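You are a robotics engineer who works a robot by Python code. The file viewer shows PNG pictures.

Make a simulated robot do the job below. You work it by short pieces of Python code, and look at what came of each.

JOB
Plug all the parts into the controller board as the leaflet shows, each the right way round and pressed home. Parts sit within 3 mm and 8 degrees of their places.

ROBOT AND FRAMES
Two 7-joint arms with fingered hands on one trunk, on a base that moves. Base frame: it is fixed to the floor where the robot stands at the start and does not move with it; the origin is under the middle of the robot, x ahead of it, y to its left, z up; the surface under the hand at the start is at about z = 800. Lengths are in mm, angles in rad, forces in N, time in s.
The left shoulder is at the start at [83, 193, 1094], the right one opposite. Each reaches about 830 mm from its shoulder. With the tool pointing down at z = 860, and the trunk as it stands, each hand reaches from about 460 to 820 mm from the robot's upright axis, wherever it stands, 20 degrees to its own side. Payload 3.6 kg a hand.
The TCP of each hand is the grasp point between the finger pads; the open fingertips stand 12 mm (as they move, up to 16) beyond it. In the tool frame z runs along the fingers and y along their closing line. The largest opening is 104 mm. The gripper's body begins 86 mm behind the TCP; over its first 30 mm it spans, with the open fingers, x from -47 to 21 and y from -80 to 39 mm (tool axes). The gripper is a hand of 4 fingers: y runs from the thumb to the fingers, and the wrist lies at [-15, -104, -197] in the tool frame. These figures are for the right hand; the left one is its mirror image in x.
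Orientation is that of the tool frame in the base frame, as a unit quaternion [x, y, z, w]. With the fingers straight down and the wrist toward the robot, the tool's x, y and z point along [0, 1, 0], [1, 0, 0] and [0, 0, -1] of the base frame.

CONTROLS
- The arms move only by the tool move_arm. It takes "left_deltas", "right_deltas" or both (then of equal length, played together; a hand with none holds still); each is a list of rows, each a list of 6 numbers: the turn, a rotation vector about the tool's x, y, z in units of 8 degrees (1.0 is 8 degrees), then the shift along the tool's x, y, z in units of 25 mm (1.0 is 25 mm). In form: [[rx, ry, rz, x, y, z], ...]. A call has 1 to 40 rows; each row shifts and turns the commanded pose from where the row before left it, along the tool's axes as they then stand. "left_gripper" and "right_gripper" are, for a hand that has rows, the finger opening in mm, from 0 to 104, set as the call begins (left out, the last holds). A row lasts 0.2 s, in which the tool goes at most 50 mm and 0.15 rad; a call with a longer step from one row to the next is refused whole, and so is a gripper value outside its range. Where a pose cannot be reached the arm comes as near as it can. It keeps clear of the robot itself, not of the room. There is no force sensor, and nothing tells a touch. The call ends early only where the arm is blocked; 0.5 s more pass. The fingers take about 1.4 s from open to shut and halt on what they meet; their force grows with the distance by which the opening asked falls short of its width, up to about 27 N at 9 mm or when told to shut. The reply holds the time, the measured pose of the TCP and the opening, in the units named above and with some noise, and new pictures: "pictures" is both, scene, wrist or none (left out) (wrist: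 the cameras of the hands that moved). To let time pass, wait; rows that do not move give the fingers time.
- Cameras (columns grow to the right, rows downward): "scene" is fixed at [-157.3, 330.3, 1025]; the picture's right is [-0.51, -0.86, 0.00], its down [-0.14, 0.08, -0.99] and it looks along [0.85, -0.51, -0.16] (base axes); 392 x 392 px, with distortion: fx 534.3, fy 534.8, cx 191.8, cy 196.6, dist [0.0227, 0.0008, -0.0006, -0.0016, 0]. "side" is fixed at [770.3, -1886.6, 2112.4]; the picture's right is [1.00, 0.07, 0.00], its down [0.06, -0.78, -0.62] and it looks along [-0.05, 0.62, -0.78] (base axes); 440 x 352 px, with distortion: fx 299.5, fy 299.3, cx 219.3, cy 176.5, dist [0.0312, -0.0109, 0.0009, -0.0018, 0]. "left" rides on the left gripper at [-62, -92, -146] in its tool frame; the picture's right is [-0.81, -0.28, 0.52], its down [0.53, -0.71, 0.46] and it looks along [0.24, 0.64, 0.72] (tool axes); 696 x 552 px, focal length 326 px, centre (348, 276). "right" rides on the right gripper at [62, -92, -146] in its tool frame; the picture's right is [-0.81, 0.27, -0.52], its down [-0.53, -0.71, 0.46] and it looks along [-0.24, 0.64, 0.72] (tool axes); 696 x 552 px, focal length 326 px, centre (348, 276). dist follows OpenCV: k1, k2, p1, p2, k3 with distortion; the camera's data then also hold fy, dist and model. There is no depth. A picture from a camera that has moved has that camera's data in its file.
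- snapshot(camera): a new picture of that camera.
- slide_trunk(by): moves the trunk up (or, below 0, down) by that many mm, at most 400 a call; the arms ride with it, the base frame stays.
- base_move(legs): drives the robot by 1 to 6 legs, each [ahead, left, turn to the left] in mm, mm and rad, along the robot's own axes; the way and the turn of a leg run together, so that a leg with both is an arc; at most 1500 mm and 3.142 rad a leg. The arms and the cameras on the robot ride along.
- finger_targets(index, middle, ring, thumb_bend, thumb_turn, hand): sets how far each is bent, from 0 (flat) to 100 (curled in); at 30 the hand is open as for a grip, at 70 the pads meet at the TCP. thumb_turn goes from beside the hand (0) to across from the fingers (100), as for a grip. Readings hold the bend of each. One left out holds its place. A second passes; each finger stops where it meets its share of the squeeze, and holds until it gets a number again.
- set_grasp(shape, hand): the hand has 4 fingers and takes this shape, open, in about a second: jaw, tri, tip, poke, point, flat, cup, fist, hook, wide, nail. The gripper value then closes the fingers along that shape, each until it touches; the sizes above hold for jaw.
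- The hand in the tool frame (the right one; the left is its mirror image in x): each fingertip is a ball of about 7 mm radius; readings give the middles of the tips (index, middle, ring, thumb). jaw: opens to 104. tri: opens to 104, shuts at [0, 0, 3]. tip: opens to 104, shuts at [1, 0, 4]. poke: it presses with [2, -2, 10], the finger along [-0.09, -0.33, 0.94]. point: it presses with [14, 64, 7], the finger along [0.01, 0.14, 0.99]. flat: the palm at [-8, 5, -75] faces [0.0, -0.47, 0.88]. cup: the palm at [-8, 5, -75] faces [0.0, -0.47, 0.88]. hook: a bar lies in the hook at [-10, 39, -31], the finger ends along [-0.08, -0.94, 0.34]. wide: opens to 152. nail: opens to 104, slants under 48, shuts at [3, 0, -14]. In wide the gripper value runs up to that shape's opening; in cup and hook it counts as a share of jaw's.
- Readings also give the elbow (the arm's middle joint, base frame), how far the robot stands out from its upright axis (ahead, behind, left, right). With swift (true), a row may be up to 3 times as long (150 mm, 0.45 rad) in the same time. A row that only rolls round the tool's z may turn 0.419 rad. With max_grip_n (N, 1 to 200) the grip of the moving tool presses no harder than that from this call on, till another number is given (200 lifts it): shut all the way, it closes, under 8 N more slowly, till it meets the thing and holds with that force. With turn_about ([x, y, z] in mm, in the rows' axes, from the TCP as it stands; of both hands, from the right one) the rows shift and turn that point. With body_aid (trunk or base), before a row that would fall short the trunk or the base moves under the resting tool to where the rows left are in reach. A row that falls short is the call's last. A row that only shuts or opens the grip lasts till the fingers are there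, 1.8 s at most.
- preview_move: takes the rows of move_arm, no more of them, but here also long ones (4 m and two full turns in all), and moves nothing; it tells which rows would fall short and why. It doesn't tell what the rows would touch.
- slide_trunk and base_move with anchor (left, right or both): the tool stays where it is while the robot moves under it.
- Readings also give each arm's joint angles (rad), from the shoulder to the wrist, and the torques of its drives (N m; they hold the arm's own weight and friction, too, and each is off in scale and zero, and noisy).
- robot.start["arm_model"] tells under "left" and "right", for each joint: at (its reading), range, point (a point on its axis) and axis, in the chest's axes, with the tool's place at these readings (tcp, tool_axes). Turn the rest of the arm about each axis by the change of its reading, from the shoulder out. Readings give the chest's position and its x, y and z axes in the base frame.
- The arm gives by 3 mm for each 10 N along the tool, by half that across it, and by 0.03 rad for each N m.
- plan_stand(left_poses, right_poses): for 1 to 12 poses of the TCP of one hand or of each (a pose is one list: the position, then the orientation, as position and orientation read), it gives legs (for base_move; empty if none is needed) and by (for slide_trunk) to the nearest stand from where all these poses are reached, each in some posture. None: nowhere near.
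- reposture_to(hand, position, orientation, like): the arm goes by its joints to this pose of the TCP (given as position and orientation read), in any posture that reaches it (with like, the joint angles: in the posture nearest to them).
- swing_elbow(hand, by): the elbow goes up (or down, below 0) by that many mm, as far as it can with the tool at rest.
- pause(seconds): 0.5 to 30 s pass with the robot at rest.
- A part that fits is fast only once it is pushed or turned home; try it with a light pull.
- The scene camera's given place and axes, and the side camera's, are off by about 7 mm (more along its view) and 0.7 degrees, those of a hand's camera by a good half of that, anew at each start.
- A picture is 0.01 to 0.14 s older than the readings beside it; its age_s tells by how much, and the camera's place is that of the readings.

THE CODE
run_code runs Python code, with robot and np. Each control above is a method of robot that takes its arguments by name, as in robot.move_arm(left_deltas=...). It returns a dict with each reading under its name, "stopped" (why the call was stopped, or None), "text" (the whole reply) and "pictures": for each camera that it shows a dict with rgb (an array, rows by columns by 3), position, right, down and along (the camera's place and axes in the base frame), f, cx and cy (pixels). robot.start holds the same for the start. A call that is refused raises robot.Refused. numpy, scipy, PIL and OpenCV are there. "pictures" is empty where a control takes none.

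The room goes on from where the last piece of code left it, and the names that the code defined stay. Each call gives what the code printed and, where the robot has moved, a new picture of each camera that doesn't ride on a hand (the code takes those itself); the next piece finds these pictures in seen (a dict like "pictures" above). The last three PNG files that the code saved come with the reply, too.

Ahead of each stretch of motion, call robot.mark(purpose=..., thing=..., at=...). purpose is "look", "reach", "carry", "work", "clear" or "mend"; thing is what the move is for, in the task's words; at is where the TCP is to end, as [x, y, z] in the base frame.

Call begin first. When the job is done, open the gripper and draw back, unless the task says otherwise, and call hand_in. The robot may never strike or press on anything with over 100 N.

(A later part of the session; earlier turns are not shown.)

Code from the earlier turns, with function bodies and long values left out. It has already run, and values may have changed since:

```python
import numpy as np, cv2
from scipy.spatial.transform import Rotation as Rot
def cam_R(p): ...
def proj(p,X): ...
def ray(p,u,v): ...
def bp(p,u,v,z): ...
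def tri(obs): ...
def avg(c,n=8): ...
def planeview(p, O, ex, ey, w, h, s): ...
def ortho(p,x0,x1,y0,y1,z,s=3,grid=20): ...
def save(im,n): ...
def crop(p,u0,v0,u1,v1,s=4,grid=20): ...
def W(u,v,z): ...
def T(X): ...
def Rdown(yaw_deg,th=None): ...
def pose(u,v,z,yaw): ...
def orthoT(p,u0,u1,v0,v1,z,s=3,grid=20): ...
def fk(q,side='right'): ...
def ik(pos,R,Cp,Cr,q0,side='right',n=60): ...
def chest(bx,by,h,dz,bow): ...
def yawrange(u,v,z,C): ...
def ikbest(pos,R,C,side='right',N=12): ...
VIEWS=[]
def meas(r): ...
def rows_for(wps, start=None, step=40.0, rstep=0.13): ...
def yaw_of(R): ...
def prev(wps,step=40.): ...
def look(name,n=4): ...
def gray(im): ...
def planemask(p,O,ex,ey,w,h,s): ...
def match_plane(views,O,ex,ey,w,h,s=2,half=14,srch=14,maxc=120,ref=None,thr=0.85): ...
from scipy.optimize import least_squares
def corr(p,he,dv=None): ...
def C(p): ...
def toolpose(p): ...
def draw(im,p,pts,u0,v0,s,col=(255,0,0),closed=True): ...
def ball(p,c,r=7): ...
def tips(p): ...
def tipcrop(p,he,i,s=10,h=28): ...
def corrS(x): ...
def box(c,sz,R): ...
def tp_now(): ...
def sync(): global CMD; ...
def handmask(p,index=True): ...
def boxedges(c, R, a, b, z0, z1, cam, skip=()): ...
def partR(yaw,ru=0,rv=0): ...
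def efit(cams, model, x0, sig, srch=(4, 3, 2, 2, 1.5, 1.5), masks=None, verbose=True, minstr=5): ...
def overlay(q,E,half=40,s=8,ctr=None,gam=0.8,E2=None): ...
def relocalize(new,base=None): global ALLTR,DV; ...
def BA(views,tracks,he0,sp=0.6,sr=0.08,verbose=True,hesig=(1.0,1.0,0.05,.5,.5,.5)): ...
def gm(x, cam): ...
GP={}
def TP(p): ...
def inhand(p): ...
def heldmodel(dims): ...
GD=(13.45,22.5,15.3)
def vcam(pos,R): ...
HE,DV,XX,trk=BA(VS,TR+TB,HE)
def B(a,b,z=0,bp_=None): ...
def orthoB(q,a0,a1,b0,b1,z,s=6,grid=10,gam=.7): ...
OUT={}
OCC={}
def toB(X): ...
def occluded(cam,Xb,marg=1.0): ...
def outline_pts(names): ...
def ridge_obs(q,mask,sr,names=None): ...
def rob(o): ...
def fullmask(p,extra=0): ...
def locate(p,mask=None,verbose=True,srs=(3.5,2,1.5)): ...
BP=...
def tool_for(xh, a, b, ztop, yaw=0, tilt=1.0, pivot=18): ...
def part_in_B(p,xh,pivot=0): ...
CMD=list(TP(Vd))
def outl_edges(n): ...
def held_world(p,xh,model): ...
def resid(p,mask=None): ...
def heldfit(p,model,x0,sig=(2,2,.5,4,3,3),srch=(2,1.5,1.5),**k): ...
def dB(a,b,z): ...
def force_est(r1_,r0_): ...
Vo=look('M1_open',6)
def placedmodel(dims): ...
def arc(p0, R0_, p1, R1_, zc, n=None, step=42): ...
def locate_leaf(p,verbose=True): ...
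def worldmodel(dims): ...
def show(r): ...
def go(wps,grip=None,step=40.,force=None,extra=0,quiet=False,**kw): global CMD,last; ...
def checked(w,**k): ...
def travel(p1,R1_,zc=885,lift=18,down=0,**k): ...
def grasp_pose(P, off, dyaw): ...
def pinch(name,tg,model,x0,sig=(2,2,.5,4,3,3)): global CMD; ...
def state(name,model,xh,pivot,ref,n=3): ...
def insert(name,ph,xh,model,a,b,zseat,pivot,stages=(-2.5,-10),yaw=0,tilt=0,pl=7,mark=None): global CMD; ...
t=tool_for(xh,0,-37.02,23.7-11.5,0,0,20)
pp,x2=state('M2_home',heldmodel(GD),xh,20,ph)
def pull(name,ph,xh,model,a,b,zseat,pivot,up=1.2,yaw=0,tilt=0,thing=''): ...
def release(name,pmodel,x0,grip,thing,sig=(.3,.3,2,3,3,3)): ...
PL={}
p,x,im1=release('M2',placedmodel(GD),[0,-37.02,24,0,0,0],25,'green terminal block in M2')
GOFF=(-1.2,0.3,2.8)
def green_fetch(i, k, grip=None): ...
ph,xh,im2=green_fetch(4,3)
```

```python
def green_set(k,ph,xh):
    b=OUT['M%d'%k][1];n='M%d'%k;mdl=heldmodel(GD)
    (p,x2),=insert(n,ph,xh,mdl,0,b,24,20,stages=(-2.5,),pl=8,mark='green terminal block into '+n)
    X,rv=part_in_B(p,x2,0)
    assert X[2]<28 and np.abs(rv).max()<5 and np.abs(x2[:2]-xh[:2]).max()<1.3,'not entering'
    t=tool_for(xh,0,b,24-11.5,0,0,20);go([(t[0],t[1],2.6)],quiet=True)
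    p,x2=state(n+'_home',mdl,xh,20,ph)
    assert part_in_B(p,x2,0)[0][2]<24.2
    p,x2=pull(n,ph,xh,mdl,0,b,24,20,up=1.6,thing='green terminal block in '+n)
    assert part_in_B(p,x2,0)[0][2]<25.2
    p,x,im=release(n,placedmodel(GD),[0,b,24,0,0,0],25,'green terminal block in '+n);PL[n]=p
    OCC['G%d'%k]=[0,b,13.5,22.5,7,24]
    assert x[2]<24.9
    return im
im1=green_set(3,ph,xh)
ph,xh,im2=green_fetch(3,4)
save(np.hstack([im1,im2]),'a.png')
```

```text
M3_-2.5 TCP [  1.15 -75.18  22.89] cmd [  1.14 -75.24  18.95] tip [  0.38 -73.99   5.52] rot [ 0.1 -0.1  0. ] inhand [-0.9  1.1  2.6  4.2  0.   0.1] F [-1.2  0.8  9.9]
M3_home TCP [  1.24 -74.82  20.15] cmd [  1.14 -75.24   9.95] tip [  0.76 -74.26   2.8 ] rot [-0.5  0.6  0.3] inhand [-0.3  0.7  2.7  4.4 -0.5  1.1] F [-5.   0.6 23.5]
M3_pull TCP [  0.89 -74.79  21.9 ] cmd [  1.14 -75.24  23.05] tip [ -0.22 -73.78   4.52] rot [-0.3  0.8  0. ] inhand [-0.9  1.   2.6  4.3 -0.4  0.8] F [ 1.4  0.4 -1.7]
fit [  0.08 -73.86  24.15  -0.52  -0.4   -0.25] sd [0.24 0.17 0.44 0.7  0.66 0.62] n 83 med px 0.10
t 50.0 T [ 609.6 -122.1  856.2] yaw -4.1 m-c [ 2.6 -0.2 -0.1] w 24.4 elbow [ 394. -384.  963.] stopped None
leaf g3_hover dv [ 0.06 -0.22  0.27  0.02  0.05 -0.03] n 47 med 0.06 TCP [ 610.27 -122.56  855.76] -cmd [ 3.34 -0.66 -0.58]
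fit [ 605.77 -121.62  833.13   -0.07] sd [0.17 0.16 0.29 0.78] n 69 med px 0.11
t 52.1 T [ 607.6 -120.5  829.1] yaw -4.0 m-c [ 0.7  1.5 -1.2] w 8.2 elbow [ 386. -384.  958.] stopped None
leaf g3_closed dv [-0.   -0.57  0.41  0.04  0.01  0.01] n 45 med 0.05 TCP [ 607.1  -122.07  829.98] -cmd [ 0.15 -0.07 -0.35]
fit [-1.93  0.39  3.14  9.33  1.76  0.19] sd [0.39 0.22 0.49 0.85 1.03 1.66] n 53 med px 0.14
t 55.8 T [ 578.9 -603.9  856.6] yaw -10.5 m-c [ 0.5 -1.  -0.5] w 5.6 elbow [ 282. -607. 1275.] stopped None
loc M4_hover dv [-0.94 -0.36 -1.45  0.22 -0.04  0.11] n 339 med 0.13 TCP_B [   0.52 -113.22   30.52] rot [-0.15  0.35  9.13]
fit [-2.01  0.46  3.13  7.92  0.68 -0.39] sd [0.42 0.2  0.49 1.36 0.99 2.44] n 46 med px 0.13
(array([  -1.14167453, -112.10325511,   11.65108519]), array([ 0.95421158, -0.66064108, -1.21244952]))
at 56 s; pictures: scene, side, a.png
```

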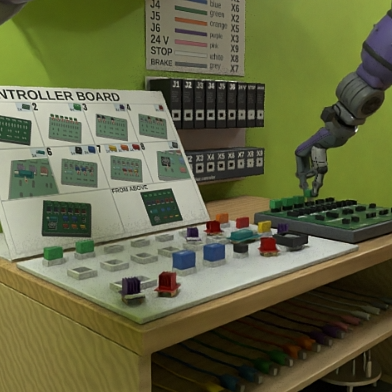

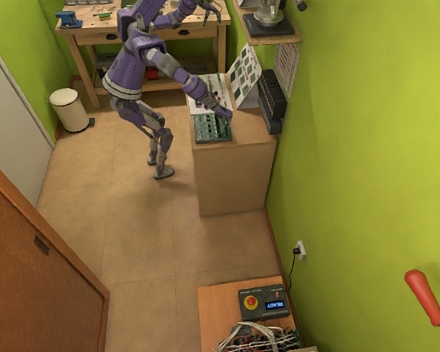

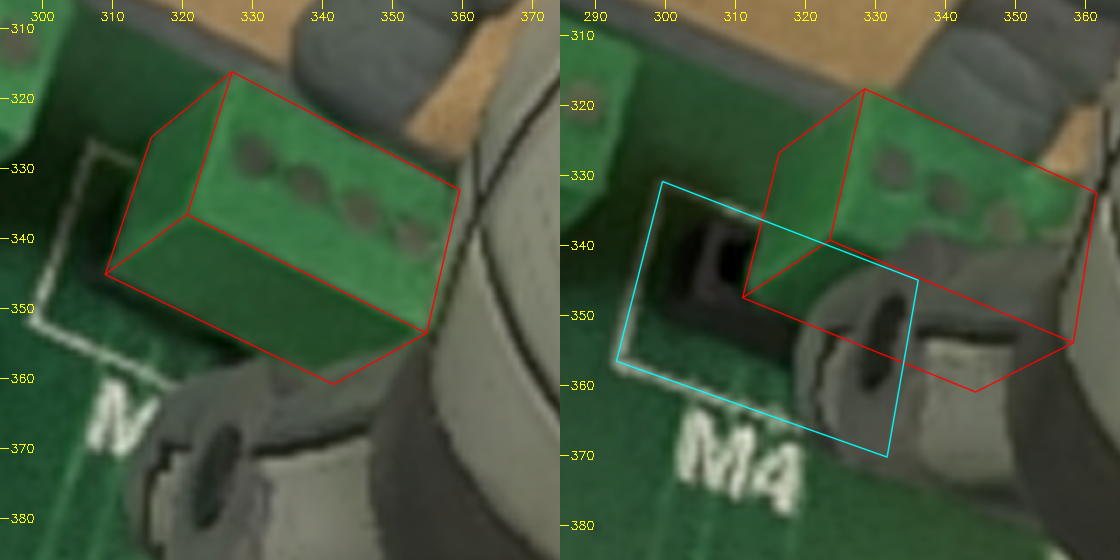

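```python
def locate(p,mask=None,verbose=True,srs=(3.5,2,1.5)):
    mask=fullmask(p) if mask is None else mask
    dv=np.zeros(6);sg=np.array([1.3,1.3,1.3,.2,.15,.15])
    for sr in srs:
        Pb,c,n,I=ridge_obs(corr(p,HE,dv),mask,sr);X=W(*BP[:3])+Pb@partR(BP[3]).T
        if len(Pb)<15: raise RuntimeError('few ridge points')
        s=least_squares(lambda d:np.r_[rob(((proj(corr(p,HE,d),X)-c)*n).sum(1)/0.2)*.7,d/sg],dv,x_scale=sg);dv=s.x
    DV[p['name']]=dv
    tp,Rt=TP(p);med=np.median(np.abs(s.fun[:-6]))/.7*.2
    if verbose or med>0.17:print('loc',p['name'],'dv',dv.round(2),'n',len(Pb),'med %.2f'%med,'TCP_B',toB(tp).round(2),'rot',np.degrees(Rot.from_matrix(Rdown(BP[3]).T@Rt).as_rotvec()).round(2))
    return tp,Rt
locate(ph);print(resid(ph))
im1=green_set(4,ph,xh)
ph,xh,im2=green_fetch(2,5)
save(np.hstack([im1,im2]),'a.png')
```

```text
loc M4_hover dv [-1.41 -0.75 -1.55  0.34 -0.18  0.13] n 338 med 0.12 TCP_B [   0.45 -113.26   30.55] rot [-0.31  0.45  9.11]
{('M1', -1, 0): (-0.06, 15), ('M1', 0, 1): (0.19, 2), ('M1', 0, -1): (0.32, 9), ('J1', 1, 0): (0.02, 15), ('J1', 0, -1): (0.11, 16), ('M2', -1, 0): (-0.09, 15), ('M2', 0, 1): (0.11, 3), ('M2', 0, -1): (0.28, 4), ('J2', 1, 0): (0.0, 15), ('J2', 0, 1): (-0.03, 16), ('J2', 0, -1): (0.16, 16), ('M3', -1, 0): (-0.07, 15), ('M3', 0, 1): (-0.18, 9), ('M3', 0, -1): (0.26, 2), ('J3', 1, 0): (-0.02, 15), ('J3', 0, 1): (-0.29, 16), ('M4', 1, 0): (-0.04, 1), ('M4', -1, 0): (-0.11, 7), ('M4', 0, 1): (-0.06, 9), ('J4', 1, 0): (0.0, 15), ('J4', 0, 1): (-0.09, 16), ('J5', 1, 0): (0.02, 15), ('J5', 0, 1): (-0.13, 16), ('M6', -1, 0): (-0.02, 1), ('M6', 0, -1): (0.81, 1), ('J6', 1, 0): (0.0, 15), ('J6', 0, 1): (0.08, 16), ('PROC', 1, 0): (0.03, 30), ('PROC', 0, -1): (0.01, 8), ('K1', 1, 0): (-0.59, 11), ('K1', 0, 1): (-0.26,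 4), ('K1', 0, -1): (0.02, 1)}
M4_-2.5 TCP [   2.15 -110.73   26.04] cmd [   1.76 -112.02   18.37] tip [   1.05 -110.88    9.21] rot [-2.5 -1.  -2.1] inhand [-1.5  0.5  3.2  5.9 -2.4 -1. ] F [-2.1  1.8 14. ]
Traceback (most recent call last):
  File "code36", line 14, in <module>
    im1=green_set(4,ph,xh)
  File "code35", line 6, in green_set
    assert X[2]<28 and np.abs(rv).max()<5 and np.abs(x2[:2]-xh[:2]).max()<1.3,'not entering'
           ^^^^^^^^^^^^^^^^^^^^^^^^^^^^^^^^^^^^^^^^^^^^^^^^^^^^^^^^^^^^^^^^^^
AssertionError: not entering
at 57 s; pictures: scene, side
```

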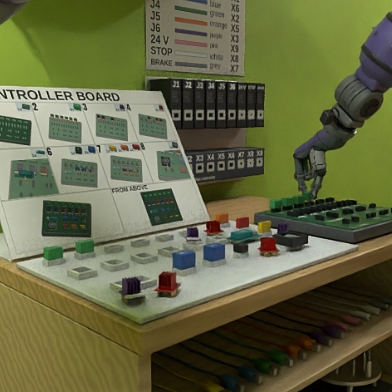

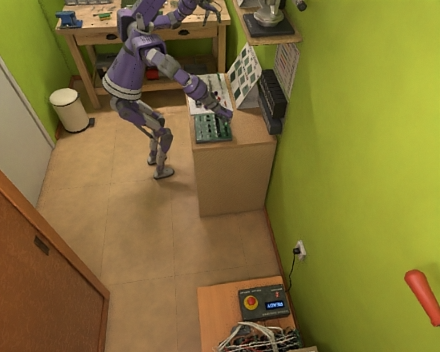

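```python
p=VIEWS[-1];x2=heldfit(p,heldmodel(GD),xh)
save(np.hstack([overlay(C(pp),held_world(pp,xx,heldmodel(GD)),half=40,s=8,ctr=(325,345),E2=outl_edges('M4')) for pp,xx in((ph,xh),(p,x2))]),'a.png')
save(crop(avg('scene',10),270,175,330,225,16),'s.png')
print(p['r']['right_fingertips'],ph['r']['right_fingertips'])
```

```text
fit [-1.52  0.53  3.15  5.95 -2.37 -0.99] sd [0.4  0.19 0.49 1.26 0.8  2.54] n 51 med px 0.14
[[1.1, 11.5, 5.1], [-8.5, -2.6, -59.0], [-25.4, -3.0, -64.9], [0.4, -11.1, 3.7]] [[1.1, 11.5, 5.1], [-8.5, -2.6, -59.0], [-25.4, -3.0, -64.9], [0.5, -11.1, 2.2]]
at 57 s; pictures: a.png, s.png
```

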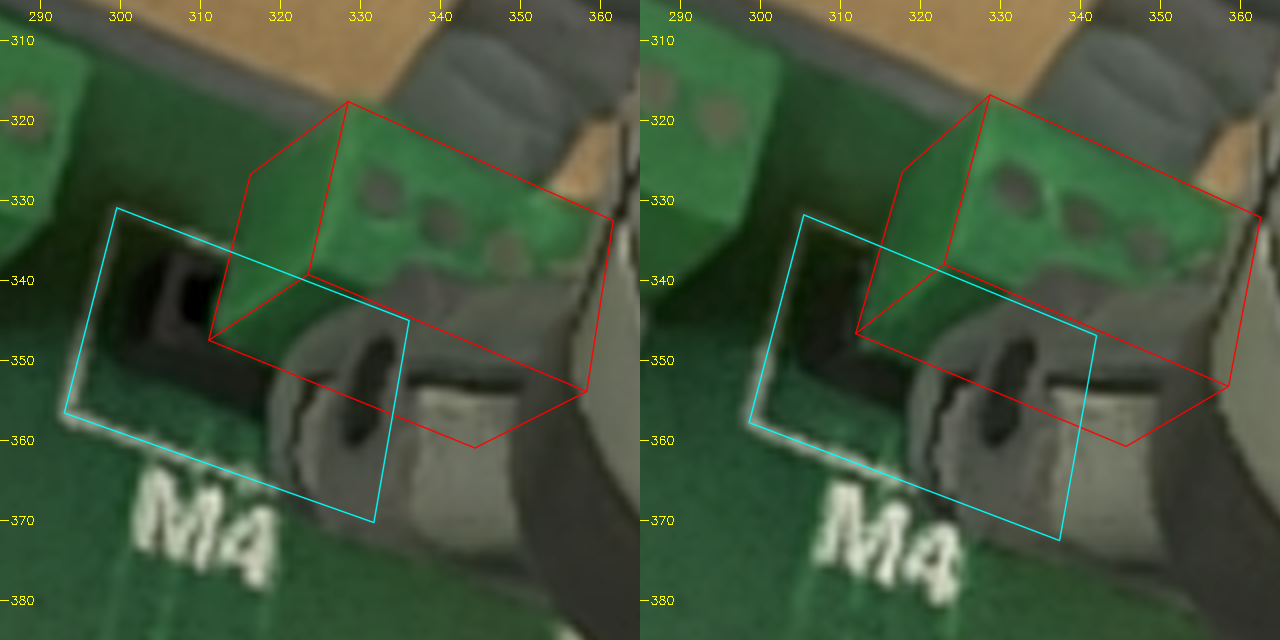

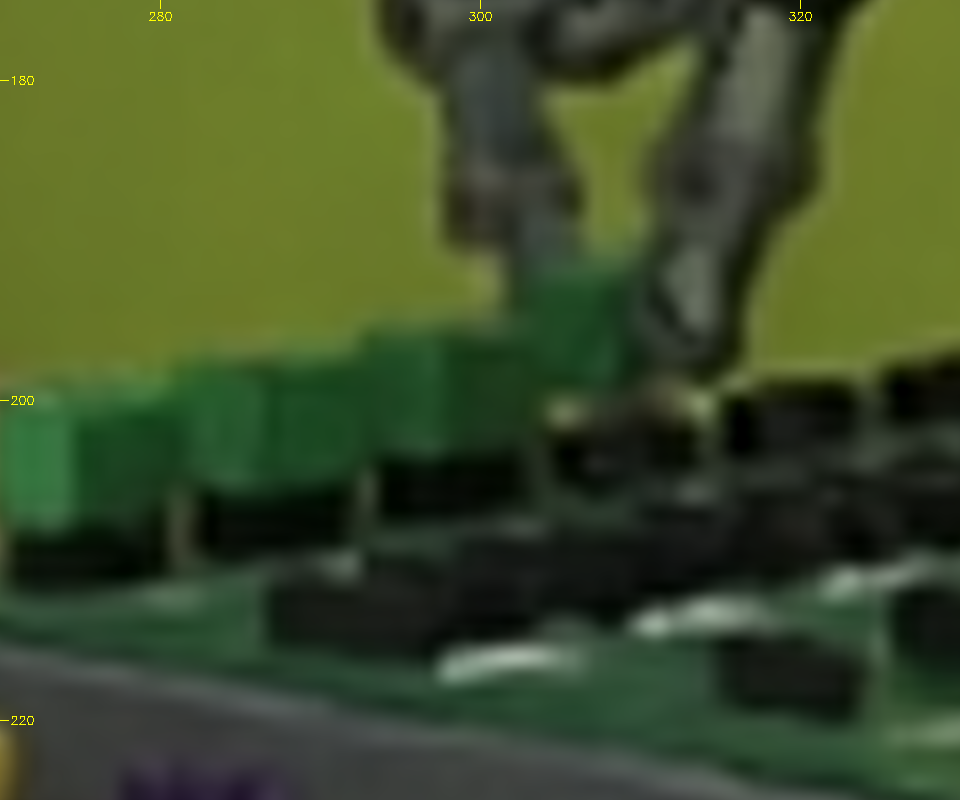

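```python
robot.mark(purpose='work',thing='press green terminal block into M4 home',at=B(1.5,-112,21).tolist())
c0_=CMD[0].copy();Rn=Rot.from_euler('z',1.5,degrees=True).as_matrix()@CMD[1]
go([(c0_+dB(-0.9,-0.9,6),Rn,4),(c0_+dB(-0.9,-0.9,-0.5),Rn,2.4)],quiet=True)
p,x2=state('M4_b',heldmodel(GD),xh,20,ph)
```

```text
M4_b TCP [   1.71 -111.9    24.99] cmd [   0.86 -112.92   17.87] tip [   0.84 -111.41    8.18] rot [-0.7 -0.9  0.8] inhand [-1.2  0.6  3.2  7.1 -0.5 -0.6] F [ 1.2  1.7 12.2]
at 58 s; pictures: scene, side
```

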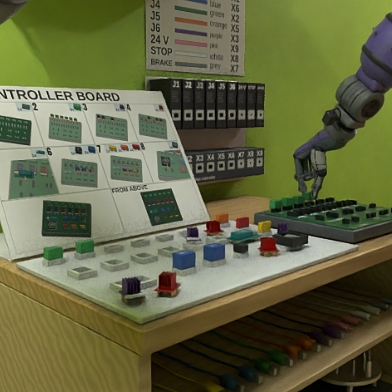

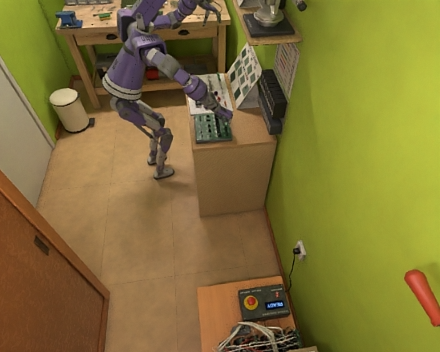

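```python
go([(CMD[0]+dB(0,0,-5),CMD[1],2.5)],quiet=True)
p,x2=state('M4_c',heldmodel(GD),xh,20,ph)
```

```text
M4_c TCP [   1.86 -111.85   20.41] cmd [   0.86 -112.92   12.87] tip [   0.69 -111.4     3.56] rot [-0.7 -1.5 -0.5] inhand [-1.7  0.5  3.2  5.8 -0.5 -1.1] F [-0.1  1.3 14.1]
at 59 s; pictures: scene, side
```

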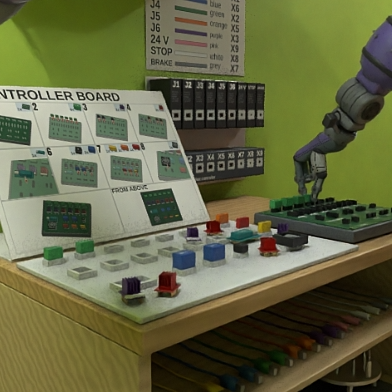

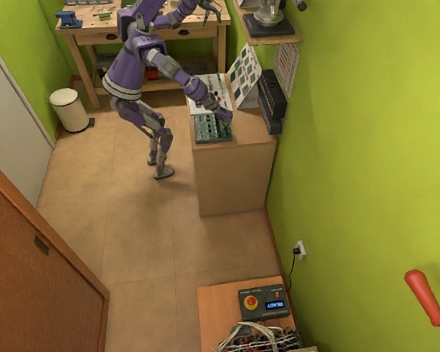

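```python
mdl=heldmodel(GD);b=OUT['M4'][1]
go([(CMD[0]+dB(0,0,-5),CMD[1],2.5)],quiet=True)
p,x2=state('M4_home',mdl,xh,20,ph)
robot.mark(purpose='work',thing='light pull on green terminal block in M4',at=B(1.3,-112.3,22).tolist())
go([(B(1.3,-112.4,22),CMD[1],7)],quiet=True);state('M4_pull',mdl,xh,20,ph)
p,x,im1=release('M4',placedmodel(GD),[0,b,24,0,0,0],25,'green terminal block in M4');PL['M4']=p
OCC['G4']=[0,b,13.5,22.5,7,24]
assert x[2]<24.9
ph,xh,im2=green_fetch(2,5)
save(np.hstack([im1,im2]),'a.png')
```

```text
M4_home TCP [   1.95 -111.53   19.7 ] cmd [   0.86 -112.92    7.87] tip [   0.66 -111.34    2.87] rot [ 0.1 -0.8 -1.4] inhand [-1.5 -0.   3.2  4.9  0.3 -0.2] F [-2.2  1.2 21.9]
M4_pull TCP [   1.75 -111.47   21.13] cmd [   1.3 -112.4   22. ] tip [   0.02 -111.06    4.24] rot [-0.5 -1.7  0.1] inhand [-2.4  0.3  3.1  6.5 -0.3 -1.7] F [ 5.6  0.1 -4.3]
fit [  -0.18 -111.18   23.44   -0.81   -0.11   -1.62] sd [0.24 0.18 0.45 0.67 0.62 0.67] n 81 med px 0.14
t 66.2 T [609.5 -68.8 852.1] yaw -4.2 m-c [ 2.5  0.8 -3.8] w 28.9 elbow [ 403. -329.  970.] stopped None
leaf g2_hover dv [-0.4   0.5   0.83 -0.02 -0.    0.01] n 34 med 0.06 TCP [610.56 -69.86 852.2 ] -cmd [ 3.56 -0.28 -3.7 ]
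fit [605.96 -69.9  832.74   0.61] sd [0.17 0.15 0.29 0.66] n 67 med px 0.11
t 68.8 T [607.  -70.3 829.5] yaw -3.7 m-c [-0.1 -0.  -0.4] w 10.2 elbow [ 395. -340.  959.] stopped None
leaf g2_closed dv [ 0.97 -1.39 -0.06 -0.02 -0.    0.01] n 34 med 0.07 TCP [607.18 -70.46 830.51] -cmd [ 0.05 -0.19  0.57]
fit [-1.28  0.12  2.31  5.7   1.12  2.33] sd [0.42 0.25 0.49 1.27 1.18 2.03] n 52 med px 0.15
t 73.0 T [ 576.6 -639.   856.8] yaw -7.5 m-c [-1.1  0.3 -1.1] w 9.7 elbow [ 284. -607. 1276.] stopped None
loc M5_hover dv [-1.24 -1.85 -1.17  0.18 -0.23  0.06] n 356 med 0.16 TCP_B [  -0.3  -148.41   31.61] rot [-0.12  0.07  6.07]
fit [-1.43  0.35  2.33  5.9  -0.38  2.09] sd [0.43 0.2  0.49 1.28 0.97 2.41] n 53 med px 0.22
(array([  -2.46002405, -147.94474385,   11.95063421]), array([-0.09326441,  2.00070248, -0.16288958]))
at 73 s; pictures: scene, side, a.png
```

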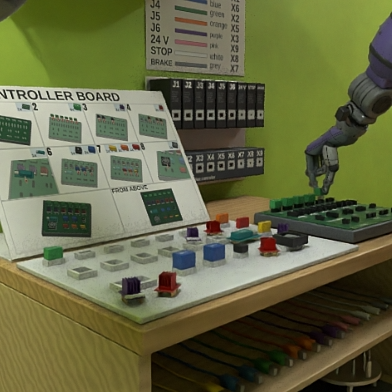

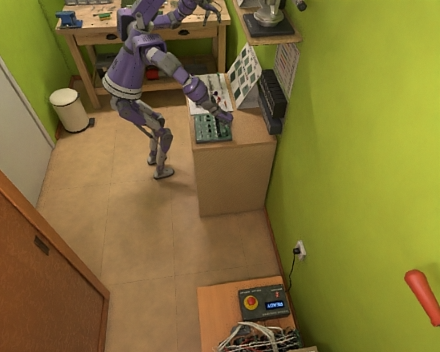

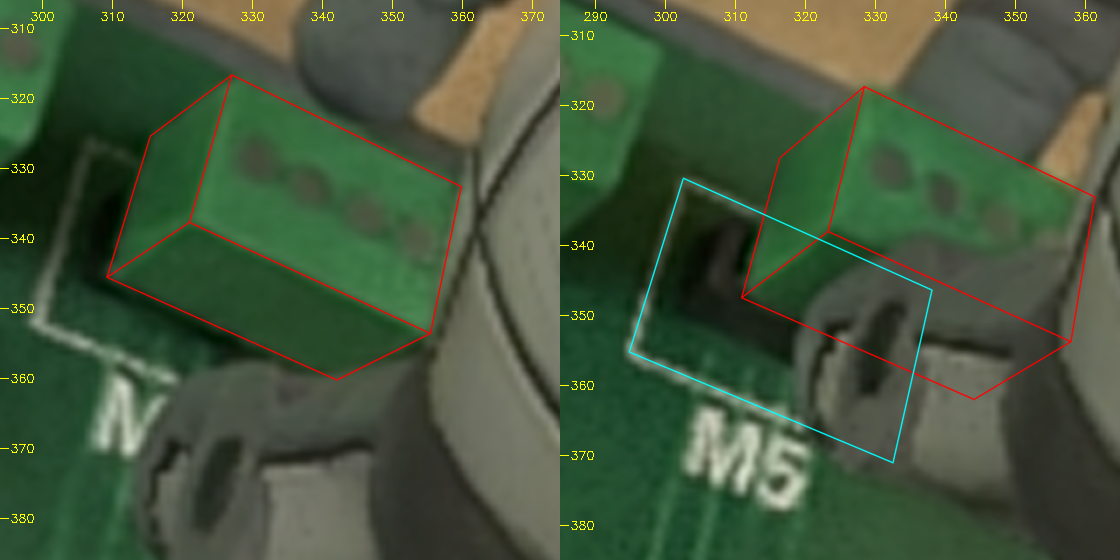

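```python
save(orthoB(C(ph),-140,25,-225,0,0,6),'a.png')
BV=[p for p in VIEWS if p['name'] in('M1_way','M1_hover','M1_open','M2_hover','M2_rel','M3_hover','M3_rel','M4_hover','M4_rel','M5_hover')]
def refit_outlines(views,free,sr=2.0):
    obs=[(p,)+ridge_obs(C(p),fullmask(p),sr) for p in views]
    keys=sorted({i for o in obs for i in o[4]});nv=len(views)
    # shared: M(a,da,db), J(a_top,db), pitch ; others: each side free
    oth=[k for k in keys if k[0][0] not in 'MJ' and k[0] in free];sg=np.array([1.3,1.3,1.3,.2,.15,.15])
    def pts(x,Pb,I):
        Pb=Pb.copy()
        for k,(nm,sa,sb) in enumerate(I):
            if nm[0] in 'MJ':
                Pb[k,1]+=-x[0]*(int(nm[1])-1)+sb*x[1]/2
                Pb[k,0]+=sa*x[2]/2 if nm[0]=='M' else x[3]
            elif (nm,sa,sb) in oth: Pb[k,0 if sa else 1]+=x[4+oth.index((nm,sa,sb))]
        return Pb
    n0=4+len(oth)
    def f(x):
        out=[x[:4]/[.02,.5,.5,.5],x[4:n0]/2]
        for j,(p,Pb,c,n,I) in enumerate(obs):
            d=x[n0+6*j:n0+6*j+6];X=W(*BP[:3])+pts(x,Pb,I)@partR(BP[3]).T
            out+=[rob(((proj(corr(p,HE,d),X)-c)*n).sum(1)/.2)*.7,d/sg]
        return np.concatenate(out)
    s=least_squares(f,np.r_[np.zeros(n0),np.concatenate([DV[p['name']] for p in views])],max_nfev=12)
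    x=s.x;print(x[:4].round(2),dict(zip(oth,x[4:n0].round(2))),np.median(np.abs(s.fun))/.7*.2)
    for i in range(6):
        for k in 'MJ':
            o=OUT[k+str(i+1)];o[1]-=x[0]*i;o[3]+=x[1]
        OUT['M%d'%(i+1)][2]+=x[2];OUT['J%d'%(i+1)][0]+=x[3]
    for (nm,sa,sb),d in zip(oth,x[4:n0]):
        o=OUT[nm];ax=0 if sa else 1;o[ax]+=d/2;o[2+ax]+=d*(sa or sb)
    for j,p in enumerate(views):DV[p['name']]=x[n0+6*j:n0+6*j+6]
refit_outlines(BV,['PROC','K1'])
print({k:np.round(v,2).tolist() for k,v in OUT.items()})
locate(ph);print(resid(ph))
```

```text
[ 0.   -0.29 -0.22  0.22] {('K1', 0, -1): np.float64(0.03), ('K1', 0, 1): np.float64(-0.21), ('K1', 1, 0): np.float64(-0.37), ('PROC', 0, -1): np.float64(0.11), ('PROC', 0, 1): np.float64(-0.07), ('PROC', 1, 0): np.float64(0.38)} 0.07490334127407744
{'M1': [0.0, -0.0, 17.28, 26.71], 'J1': [-49.23, -0.0, 34.25, 26.71], 'M2': [0.0, -37.03, 17.28, 26.71], 'J2': [-49.23, -37.03, 34.25, 26.71], 'M3': [0.0, -74.06, 17.28, 26.71], 'J3': [-49.23, -74.06, 34.25, 26.71], 'M4': [0.0, -111.09, 17.28, 26.71], 'J4': [-49.23, -111.09, 34.25, 26.71], 'M5': [0.0, -148.11, 17.28, 26.71], 'J5': [-49.23, -148.11, 34.25, 26.71], 'M6': [0.0, -185.14, 17.28, 26.71], 'J6': [-49.23, -185.14, 34.25, 26.71], 'PROC': [-104.04, -20.67, 31.38, 61.83], 'FAN': [-155.23, -20.99, 43.5, 43.5], 'K1': [-104.11, -90.78, 22.63, 29.77], 'F1': [-155.23, -90.69, 13.0, 32.0]}
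loc M5_hover dv [-0.63 -1.42 -0.71  0.05 -0.07  0.04] n 344 med 0.08 TCP_B [  -0.13 -148.36   31.9 ] rot [ 0.06 -0.03  6.08]
{('M1', 1, 0): (0.22, 1), ('M1', -1, 0): (-0.02, 15), ('M1', 0, 1): (0.09, 2), ('M1', 0, -1): (0.01, 9), ('J1', 1, 0): (0.05, 8), ('J1', 0, -1): (-0.1, 11), ('M2', -1, 0): (-0.01, 15), ('M2', 0, 1): (0.13, 2), ('M2', 0, -1): (0.11, 9), ('J2', 1, 0): (0.05, 15), ('J2', 0, -1): (-0.0, 16), ('M3', -1, 0): (-0.0, 15), ('M3', 0, 1): (-0.04, 3), ('M3', 0, -1): (0.09, 7), ('J3', 1, 0): (0.01, 15), ('J3', 0, -1): (0.03, 16), ('M4', -1, 0): (-0.05, 15), ('M4', 0, 1): (0.08, 9), ('M4', 0, -1): (0.01, 2), ('J4', 1, 0): (-0.0, 15), ('J4', 0, 1): (0.03, 16), ('M5', -1, 0): (-0.08, 8), ('M5', 0, 1): (-0.01, 9), ('J5', 1, 0): (-0.01, 15), ('J5', 0, 1): (-0.09, 16), ('J6', 1, 0): (-0.02, 15), ('J6', 0, 1): (-0.04, 16), ('PROC', 1, 0): (0.05, 7), ('PROC', 0, -1): (-0.01, 10), ('K1', 1, 0): (-0.0, 17), ('K1', 0, 1): (-0.01, 9), ('K1', 0, -1): (-0.01, 6)}
at 73 s; pictures: a.png
```

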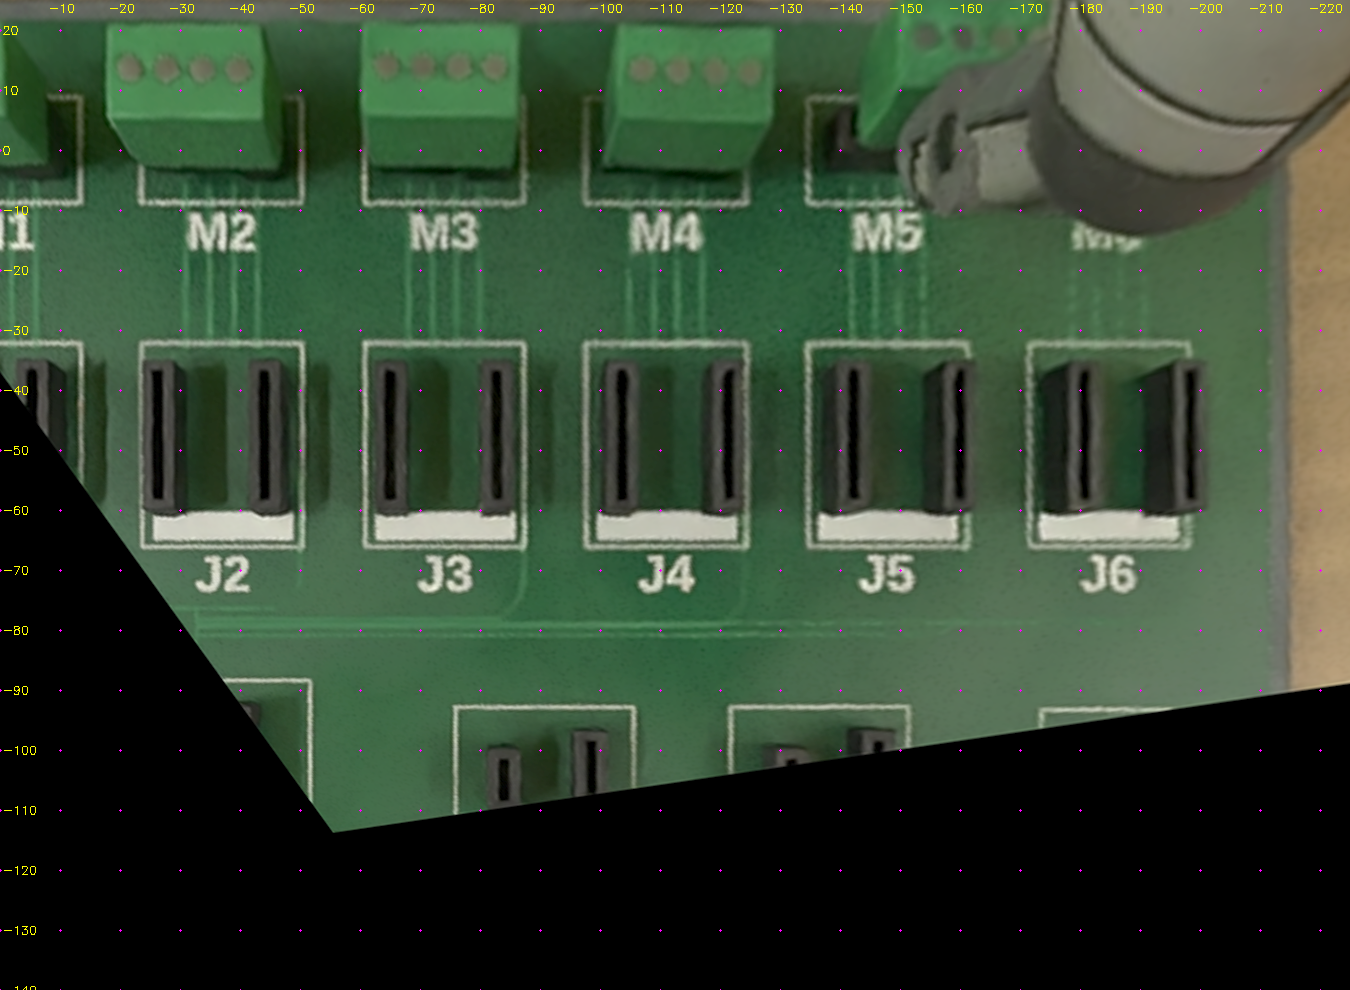

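```python
def refit_held(p,model,xh,sig=(2,2,.4,4,3,1.0),**k):
    x0=np.array(xh,float);x0[5]=0
    return heldfit(p,model,x0,sig=sig,**k)
def centre(name,ph,xh,model,a,b,zhover,pivot,yaw=0,tilt=0,tol=0.9,sig=(2,2,.4,4,3,1.0)):
    global CMD
    for it in range(2):
        X,rv=part_in_B(ph,xh,pivot);e=np.hypot(X[0]-a,X[1]-b)
        if e<tol:break
        CMD=list(TP(ph));t=tool_for(xh,a,b,zhover,yaw,tilt,pivot);go([(t[0],t[1],3)],quiet=True)
        ph=look(name+'_c%d'%it,4);locate(ph,verbose=False);xh=refit_held(ph,model,xh,sig=sig,verbose=False);print('centred',[v.round(2) for v in part_in_B(ph,xh,pivot)])
    return ph,xh
def green_set(k,ph,xh):
    b=OUT['M%d'%k][1];n='M%d'%k;mdl=heldmodel(GD)
    xh=refit_held(ph,mdl,xh)
    ph,xh=centre(n,ph,xh,mdl,0,b,24+8+1.8,20)
    (p,x2),=insert(n,ph,xh,mdl,0,b,24,20,stages=(-4.5,),pl=8,mark='green terminal block into '+n)
    X,rv=part_in_B(p,x2,0)
    assert X[2]<28.3 and np.abs(rv).max()<5 and np.abs(x2[:2]-xh[:2]).max()<1.5,'not entering'
    t=tool_for(xh,0,b,24-12.5,0,0,20);go([(t[0],t[1],2.7)],quiet=True)
    p,x2=state(n+'_home',mdl,xh,20,ph)
    assert part_in_B(p,x2,0)[0][2]<24.2
    p,x2=pull(n,ph,xh,mdl,0,b,24,20,up=1.6,thing='green terminal block in '+n)
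    assert part_in_B(p,x2,0)[0][2]<25.2
    p,x,im=release(n,placedmodel(GD),[0,b,24,0,0,0],25,'green terminal block in '+n);PL[n]=p
    OCC['G%d'%k]=[0,b,13.5,22.5,7,24]
    assert x[2]<24.9
    return im
OUT['K2']=[-104.11,-136.2,22.63,29.77];OCC['sK2']=[-104,-136.2,16,22,0,7.7]
im1=green_set(5,ph,xh)
save(im1,'a.png')
tg=grasp_pose(GP[1],GOFF,-4)
p0=CMD[0]+[0,0,18];prev([(p0,CMD[1],18)]+arc(p0,CMD[1],tg[0]+[0,0,26],tg[1],880)+[tg])
```

```text
fit [-1.66  0.36  2.35  5.89 -0.55  0.05] sd [0.32 0.18 0.39 1.23 0.94 0.97] n 53 med px 0.23
centred [array([  -0.85, -148.38,   12.76]), array([-0.86,  0.16, -0.51])]
M5_-4.5 TCP [   2.35 -147.85   23.16] cmd [   1.59 -148.33   17.12] tip [   0.76 -147.99    5.57] rot [-2.6  0.1 -1.3] inhand [-1.6  0.6  2.4  3.7 -2.8  0.4] F [-1.5 -0.3  9.5]
M5_home TCP [   2.21 -148.2    20.16] cmd [   1.59 -148.33    9.12] tip [   0.94 -148.4     2.57] rot [-1.1  0.7 -1.3] inhand [-1.   0.1  2.4  3.7 -1.3  1.5] F [-2.7 -1.5 19.1]
M5_pull TCP [   2.02 -148.08   21.72] cmd [   1.59 -148.33   23.22] tip [   0.35 -147.97    4.1 ] rot [-0.5 -1.2  0.7] inhand [-2.1  0.1  2.4  5.8 -0.7 -0.9] F [-0.  -0.9 -2.3]
fit [   0.06 -147.94   24.07   -0.46   -0.29   -0.07] sd [0.24 0.18 0.45 0.84 0.73 0.82] n 74 med px 0.15
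every row is in reach
right fingertips at the last pose, as now bent (base frame): [[618.0, 114.0, 828.0], [597.0, 101.0, 882.0], [595.0, 85.0, 887.0], [579.0, 108.0, 829.0]]
at 79 s; pictures: scene, side, a.png
```

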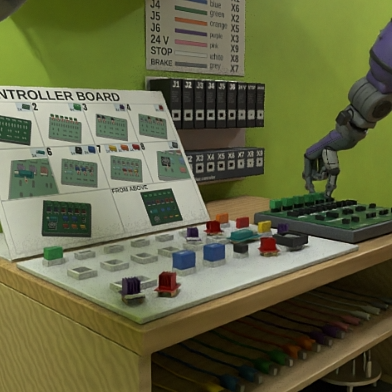

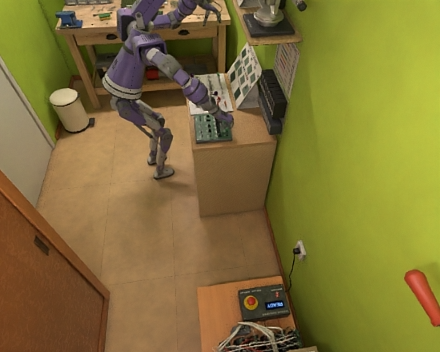

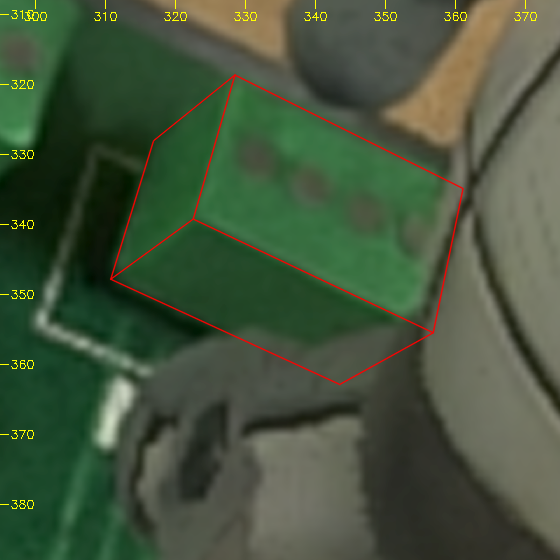

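```python
GP[1]=np.array([605.5,-17.8,832.7,0.3])
ph,xh,im2=green_fetch(1,6)
save(im2,'a.png');save(crop(ph,0,0,696,552,2,50),'r.png')
```

```text
t 83.3 T [607.8 -16.6 858.1] yaw -3.9 m-c [1.2 1.6 2.2] w 25.5 elbow [ 402. -289.  977.] stopped None
leaf g1_hover dv [ 1.43  0.29  1.21  0.03 -0.05  0.04] n 28 med 0.07 TCP [608.53 -17.39 857.94] -cmd [1.85 0.79 2.04]
fit [605.43 -18.14 832.69   0.09] sd [0.17 0.14 0.29 0.71] n 65 med px 0.14
t 85.4 T [606.9 -19.4 829.8] yaw -3.9 m-c [ 0.3 -0.8 -0.1] w 8.2 elbow [ 395. -291.  967.] stopped None
leaf g1_closed dv [ 0.24 -0.84  0.04  0.05 -0.02  0.03] n 27 med 0.06 TCP [606.83 -19.24 830.29] -cmd [ 0.23 -0.72  0.4 ]
fit [-1.56  0.69  2.42  3.74  1.51  0.79] sd [0.39 0.2  0.49 0.9  0.83 1.78] n 58 med px 0.17
t 90.4 T [ 576.8 -678.6  859.5] yaw -4.9 m-c [ 0.2 -1.7  1.7] w 6.3 elbow [ 296. -602. 1270.] stopped None
loc M6_hover dv [-2.39 -0.02  0.47 -0.03 -0.18  0.02] n 317 med 0.08 TCP_B [   1.08 -187.75   33.15] rot [-0.24 -0.29  3.64]
fit [-1.06  0.86  2.46  4.78  0.95  1.32] sd [0.36 0.2  0.48 1.04 1.06 1.36] n 57 med px 0.12
(array([  -0.3253162 , -186.52422101,   13.60107728]), array([0.75188936, 1.0128166 , 1.14206135]))
at 90 s; pictures: scene, side, a.png, r.png
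```

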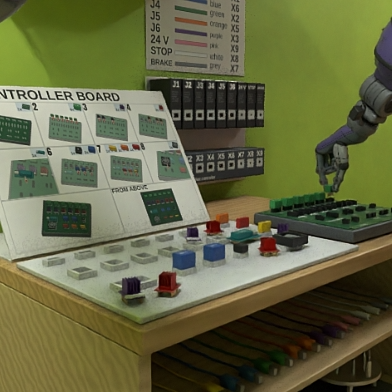

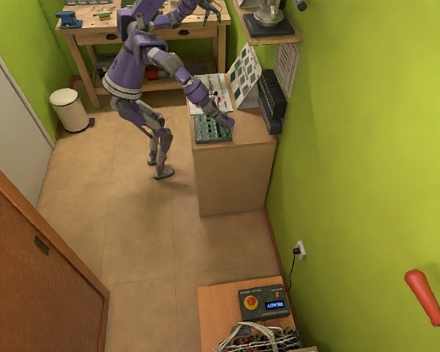

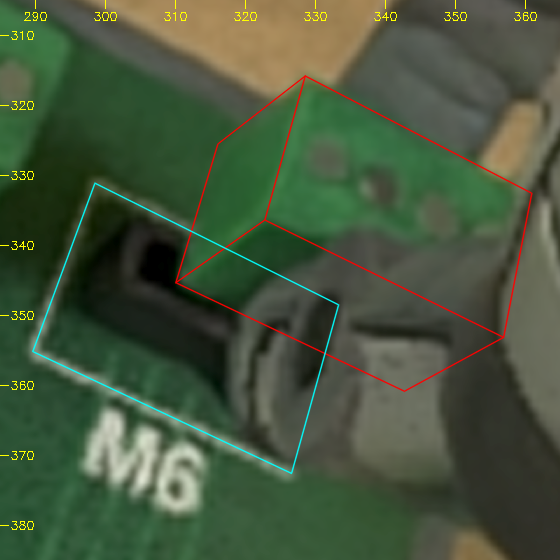

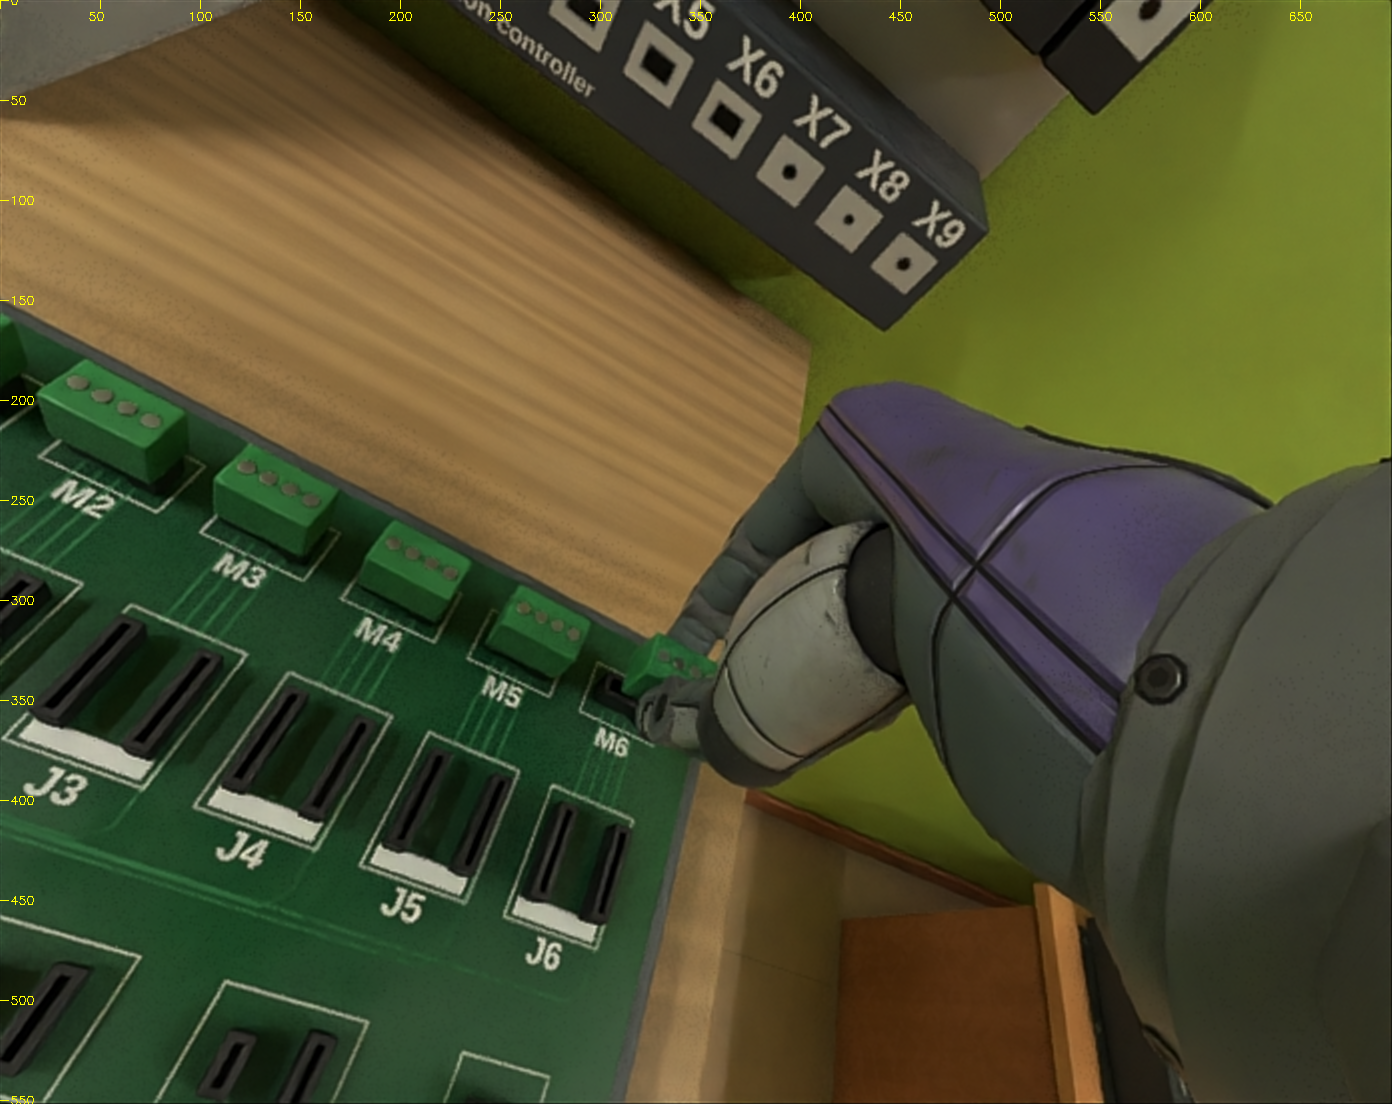

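```python
im1=green_set(6,ph,xh)
VN={p['name']:p for p in VIEWS}
def cropW(q,X,half=35,s=6,gam=.7):
    c=proj(q,X);im=crop(q,int(c[0]-half),int(c[1]-half),int(c[0]-half)+2*half,int(c[1]-half)+2*half,s,10);return (255*(im/255.)**gam).astype(np.uint8)
X=W(562,-247,822)
save(np.vstack([np.hstack([cropW(C(VN[n]),X,55,4) for n in ns]) for ns in (('g6_858','g6_open','g5_hover'),('g4_hover','g3_hover','g6_930'))]),'a.png')
X=W(570,-310,822)
save(np.vstack([np.hstack([cropW(C(VN[n]),X,44,5) for n in ns]) for ns in (('g6_858','g6_open','g5_hover'),('g4_hover','R1','g6_930'))]),'b.png')
S2=avg('scene',12);save((255*(crop(S2,100,255,200,320,13)/255.)**.7).astype(np.uint8),'s.png')
```

```text
fit [-1.17  0.89  2.48  5.15  0.82  0.22] sd [0.3  0.18 0.39 1.04 1.04 0.89] n 55 med px 0.16
centred [array([   0.22, -184.92,   13.32]), array([-0.23,  0.49, -1.4 ])]
M6_-4.5 TCP [   1.8  -185.87   21.05] cmd [   1.14 -186.11   17.  ] tip [   1.06 -185.41    3.62] rot [-1.9 -0.1 -0.8] inhand [-0.8  1.1  2.6  2.9 -2.2  0.2] F [ 0.1 -0.   9.8]
M6_home TCP [   1.92 -185.85   19.22] cmd [   1.14 -186.11    9.  ] tip [   1.61 -185.8     1.82] rot [-0.9 -0.5 -0.2] inhand [-0.5  0.3  2.6  3.5 -1.1  0.1] F [-3.3 -0.3 22.6]
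M6_pull TCP [   1.66 -185.86   20.84] cmd [   1.14 -186.11   23.1 ] tip [   0.6  -185.25    3.38] rot [-0.3 -0.3  0.3] inhand [-1.2  0.7  2.5  4.  -0.7 -0.2] F [ 3.1 -0.7 -3.9]
fit [   0.04 -184.93   24.04   -0.11   -0.44   -0.36] sd [0.25 0.17 0.44 0.75 0.71 0.76] n 81 med px 0.14
at 96 s; pictures: scene, side, a.png, b.png, s.png
```

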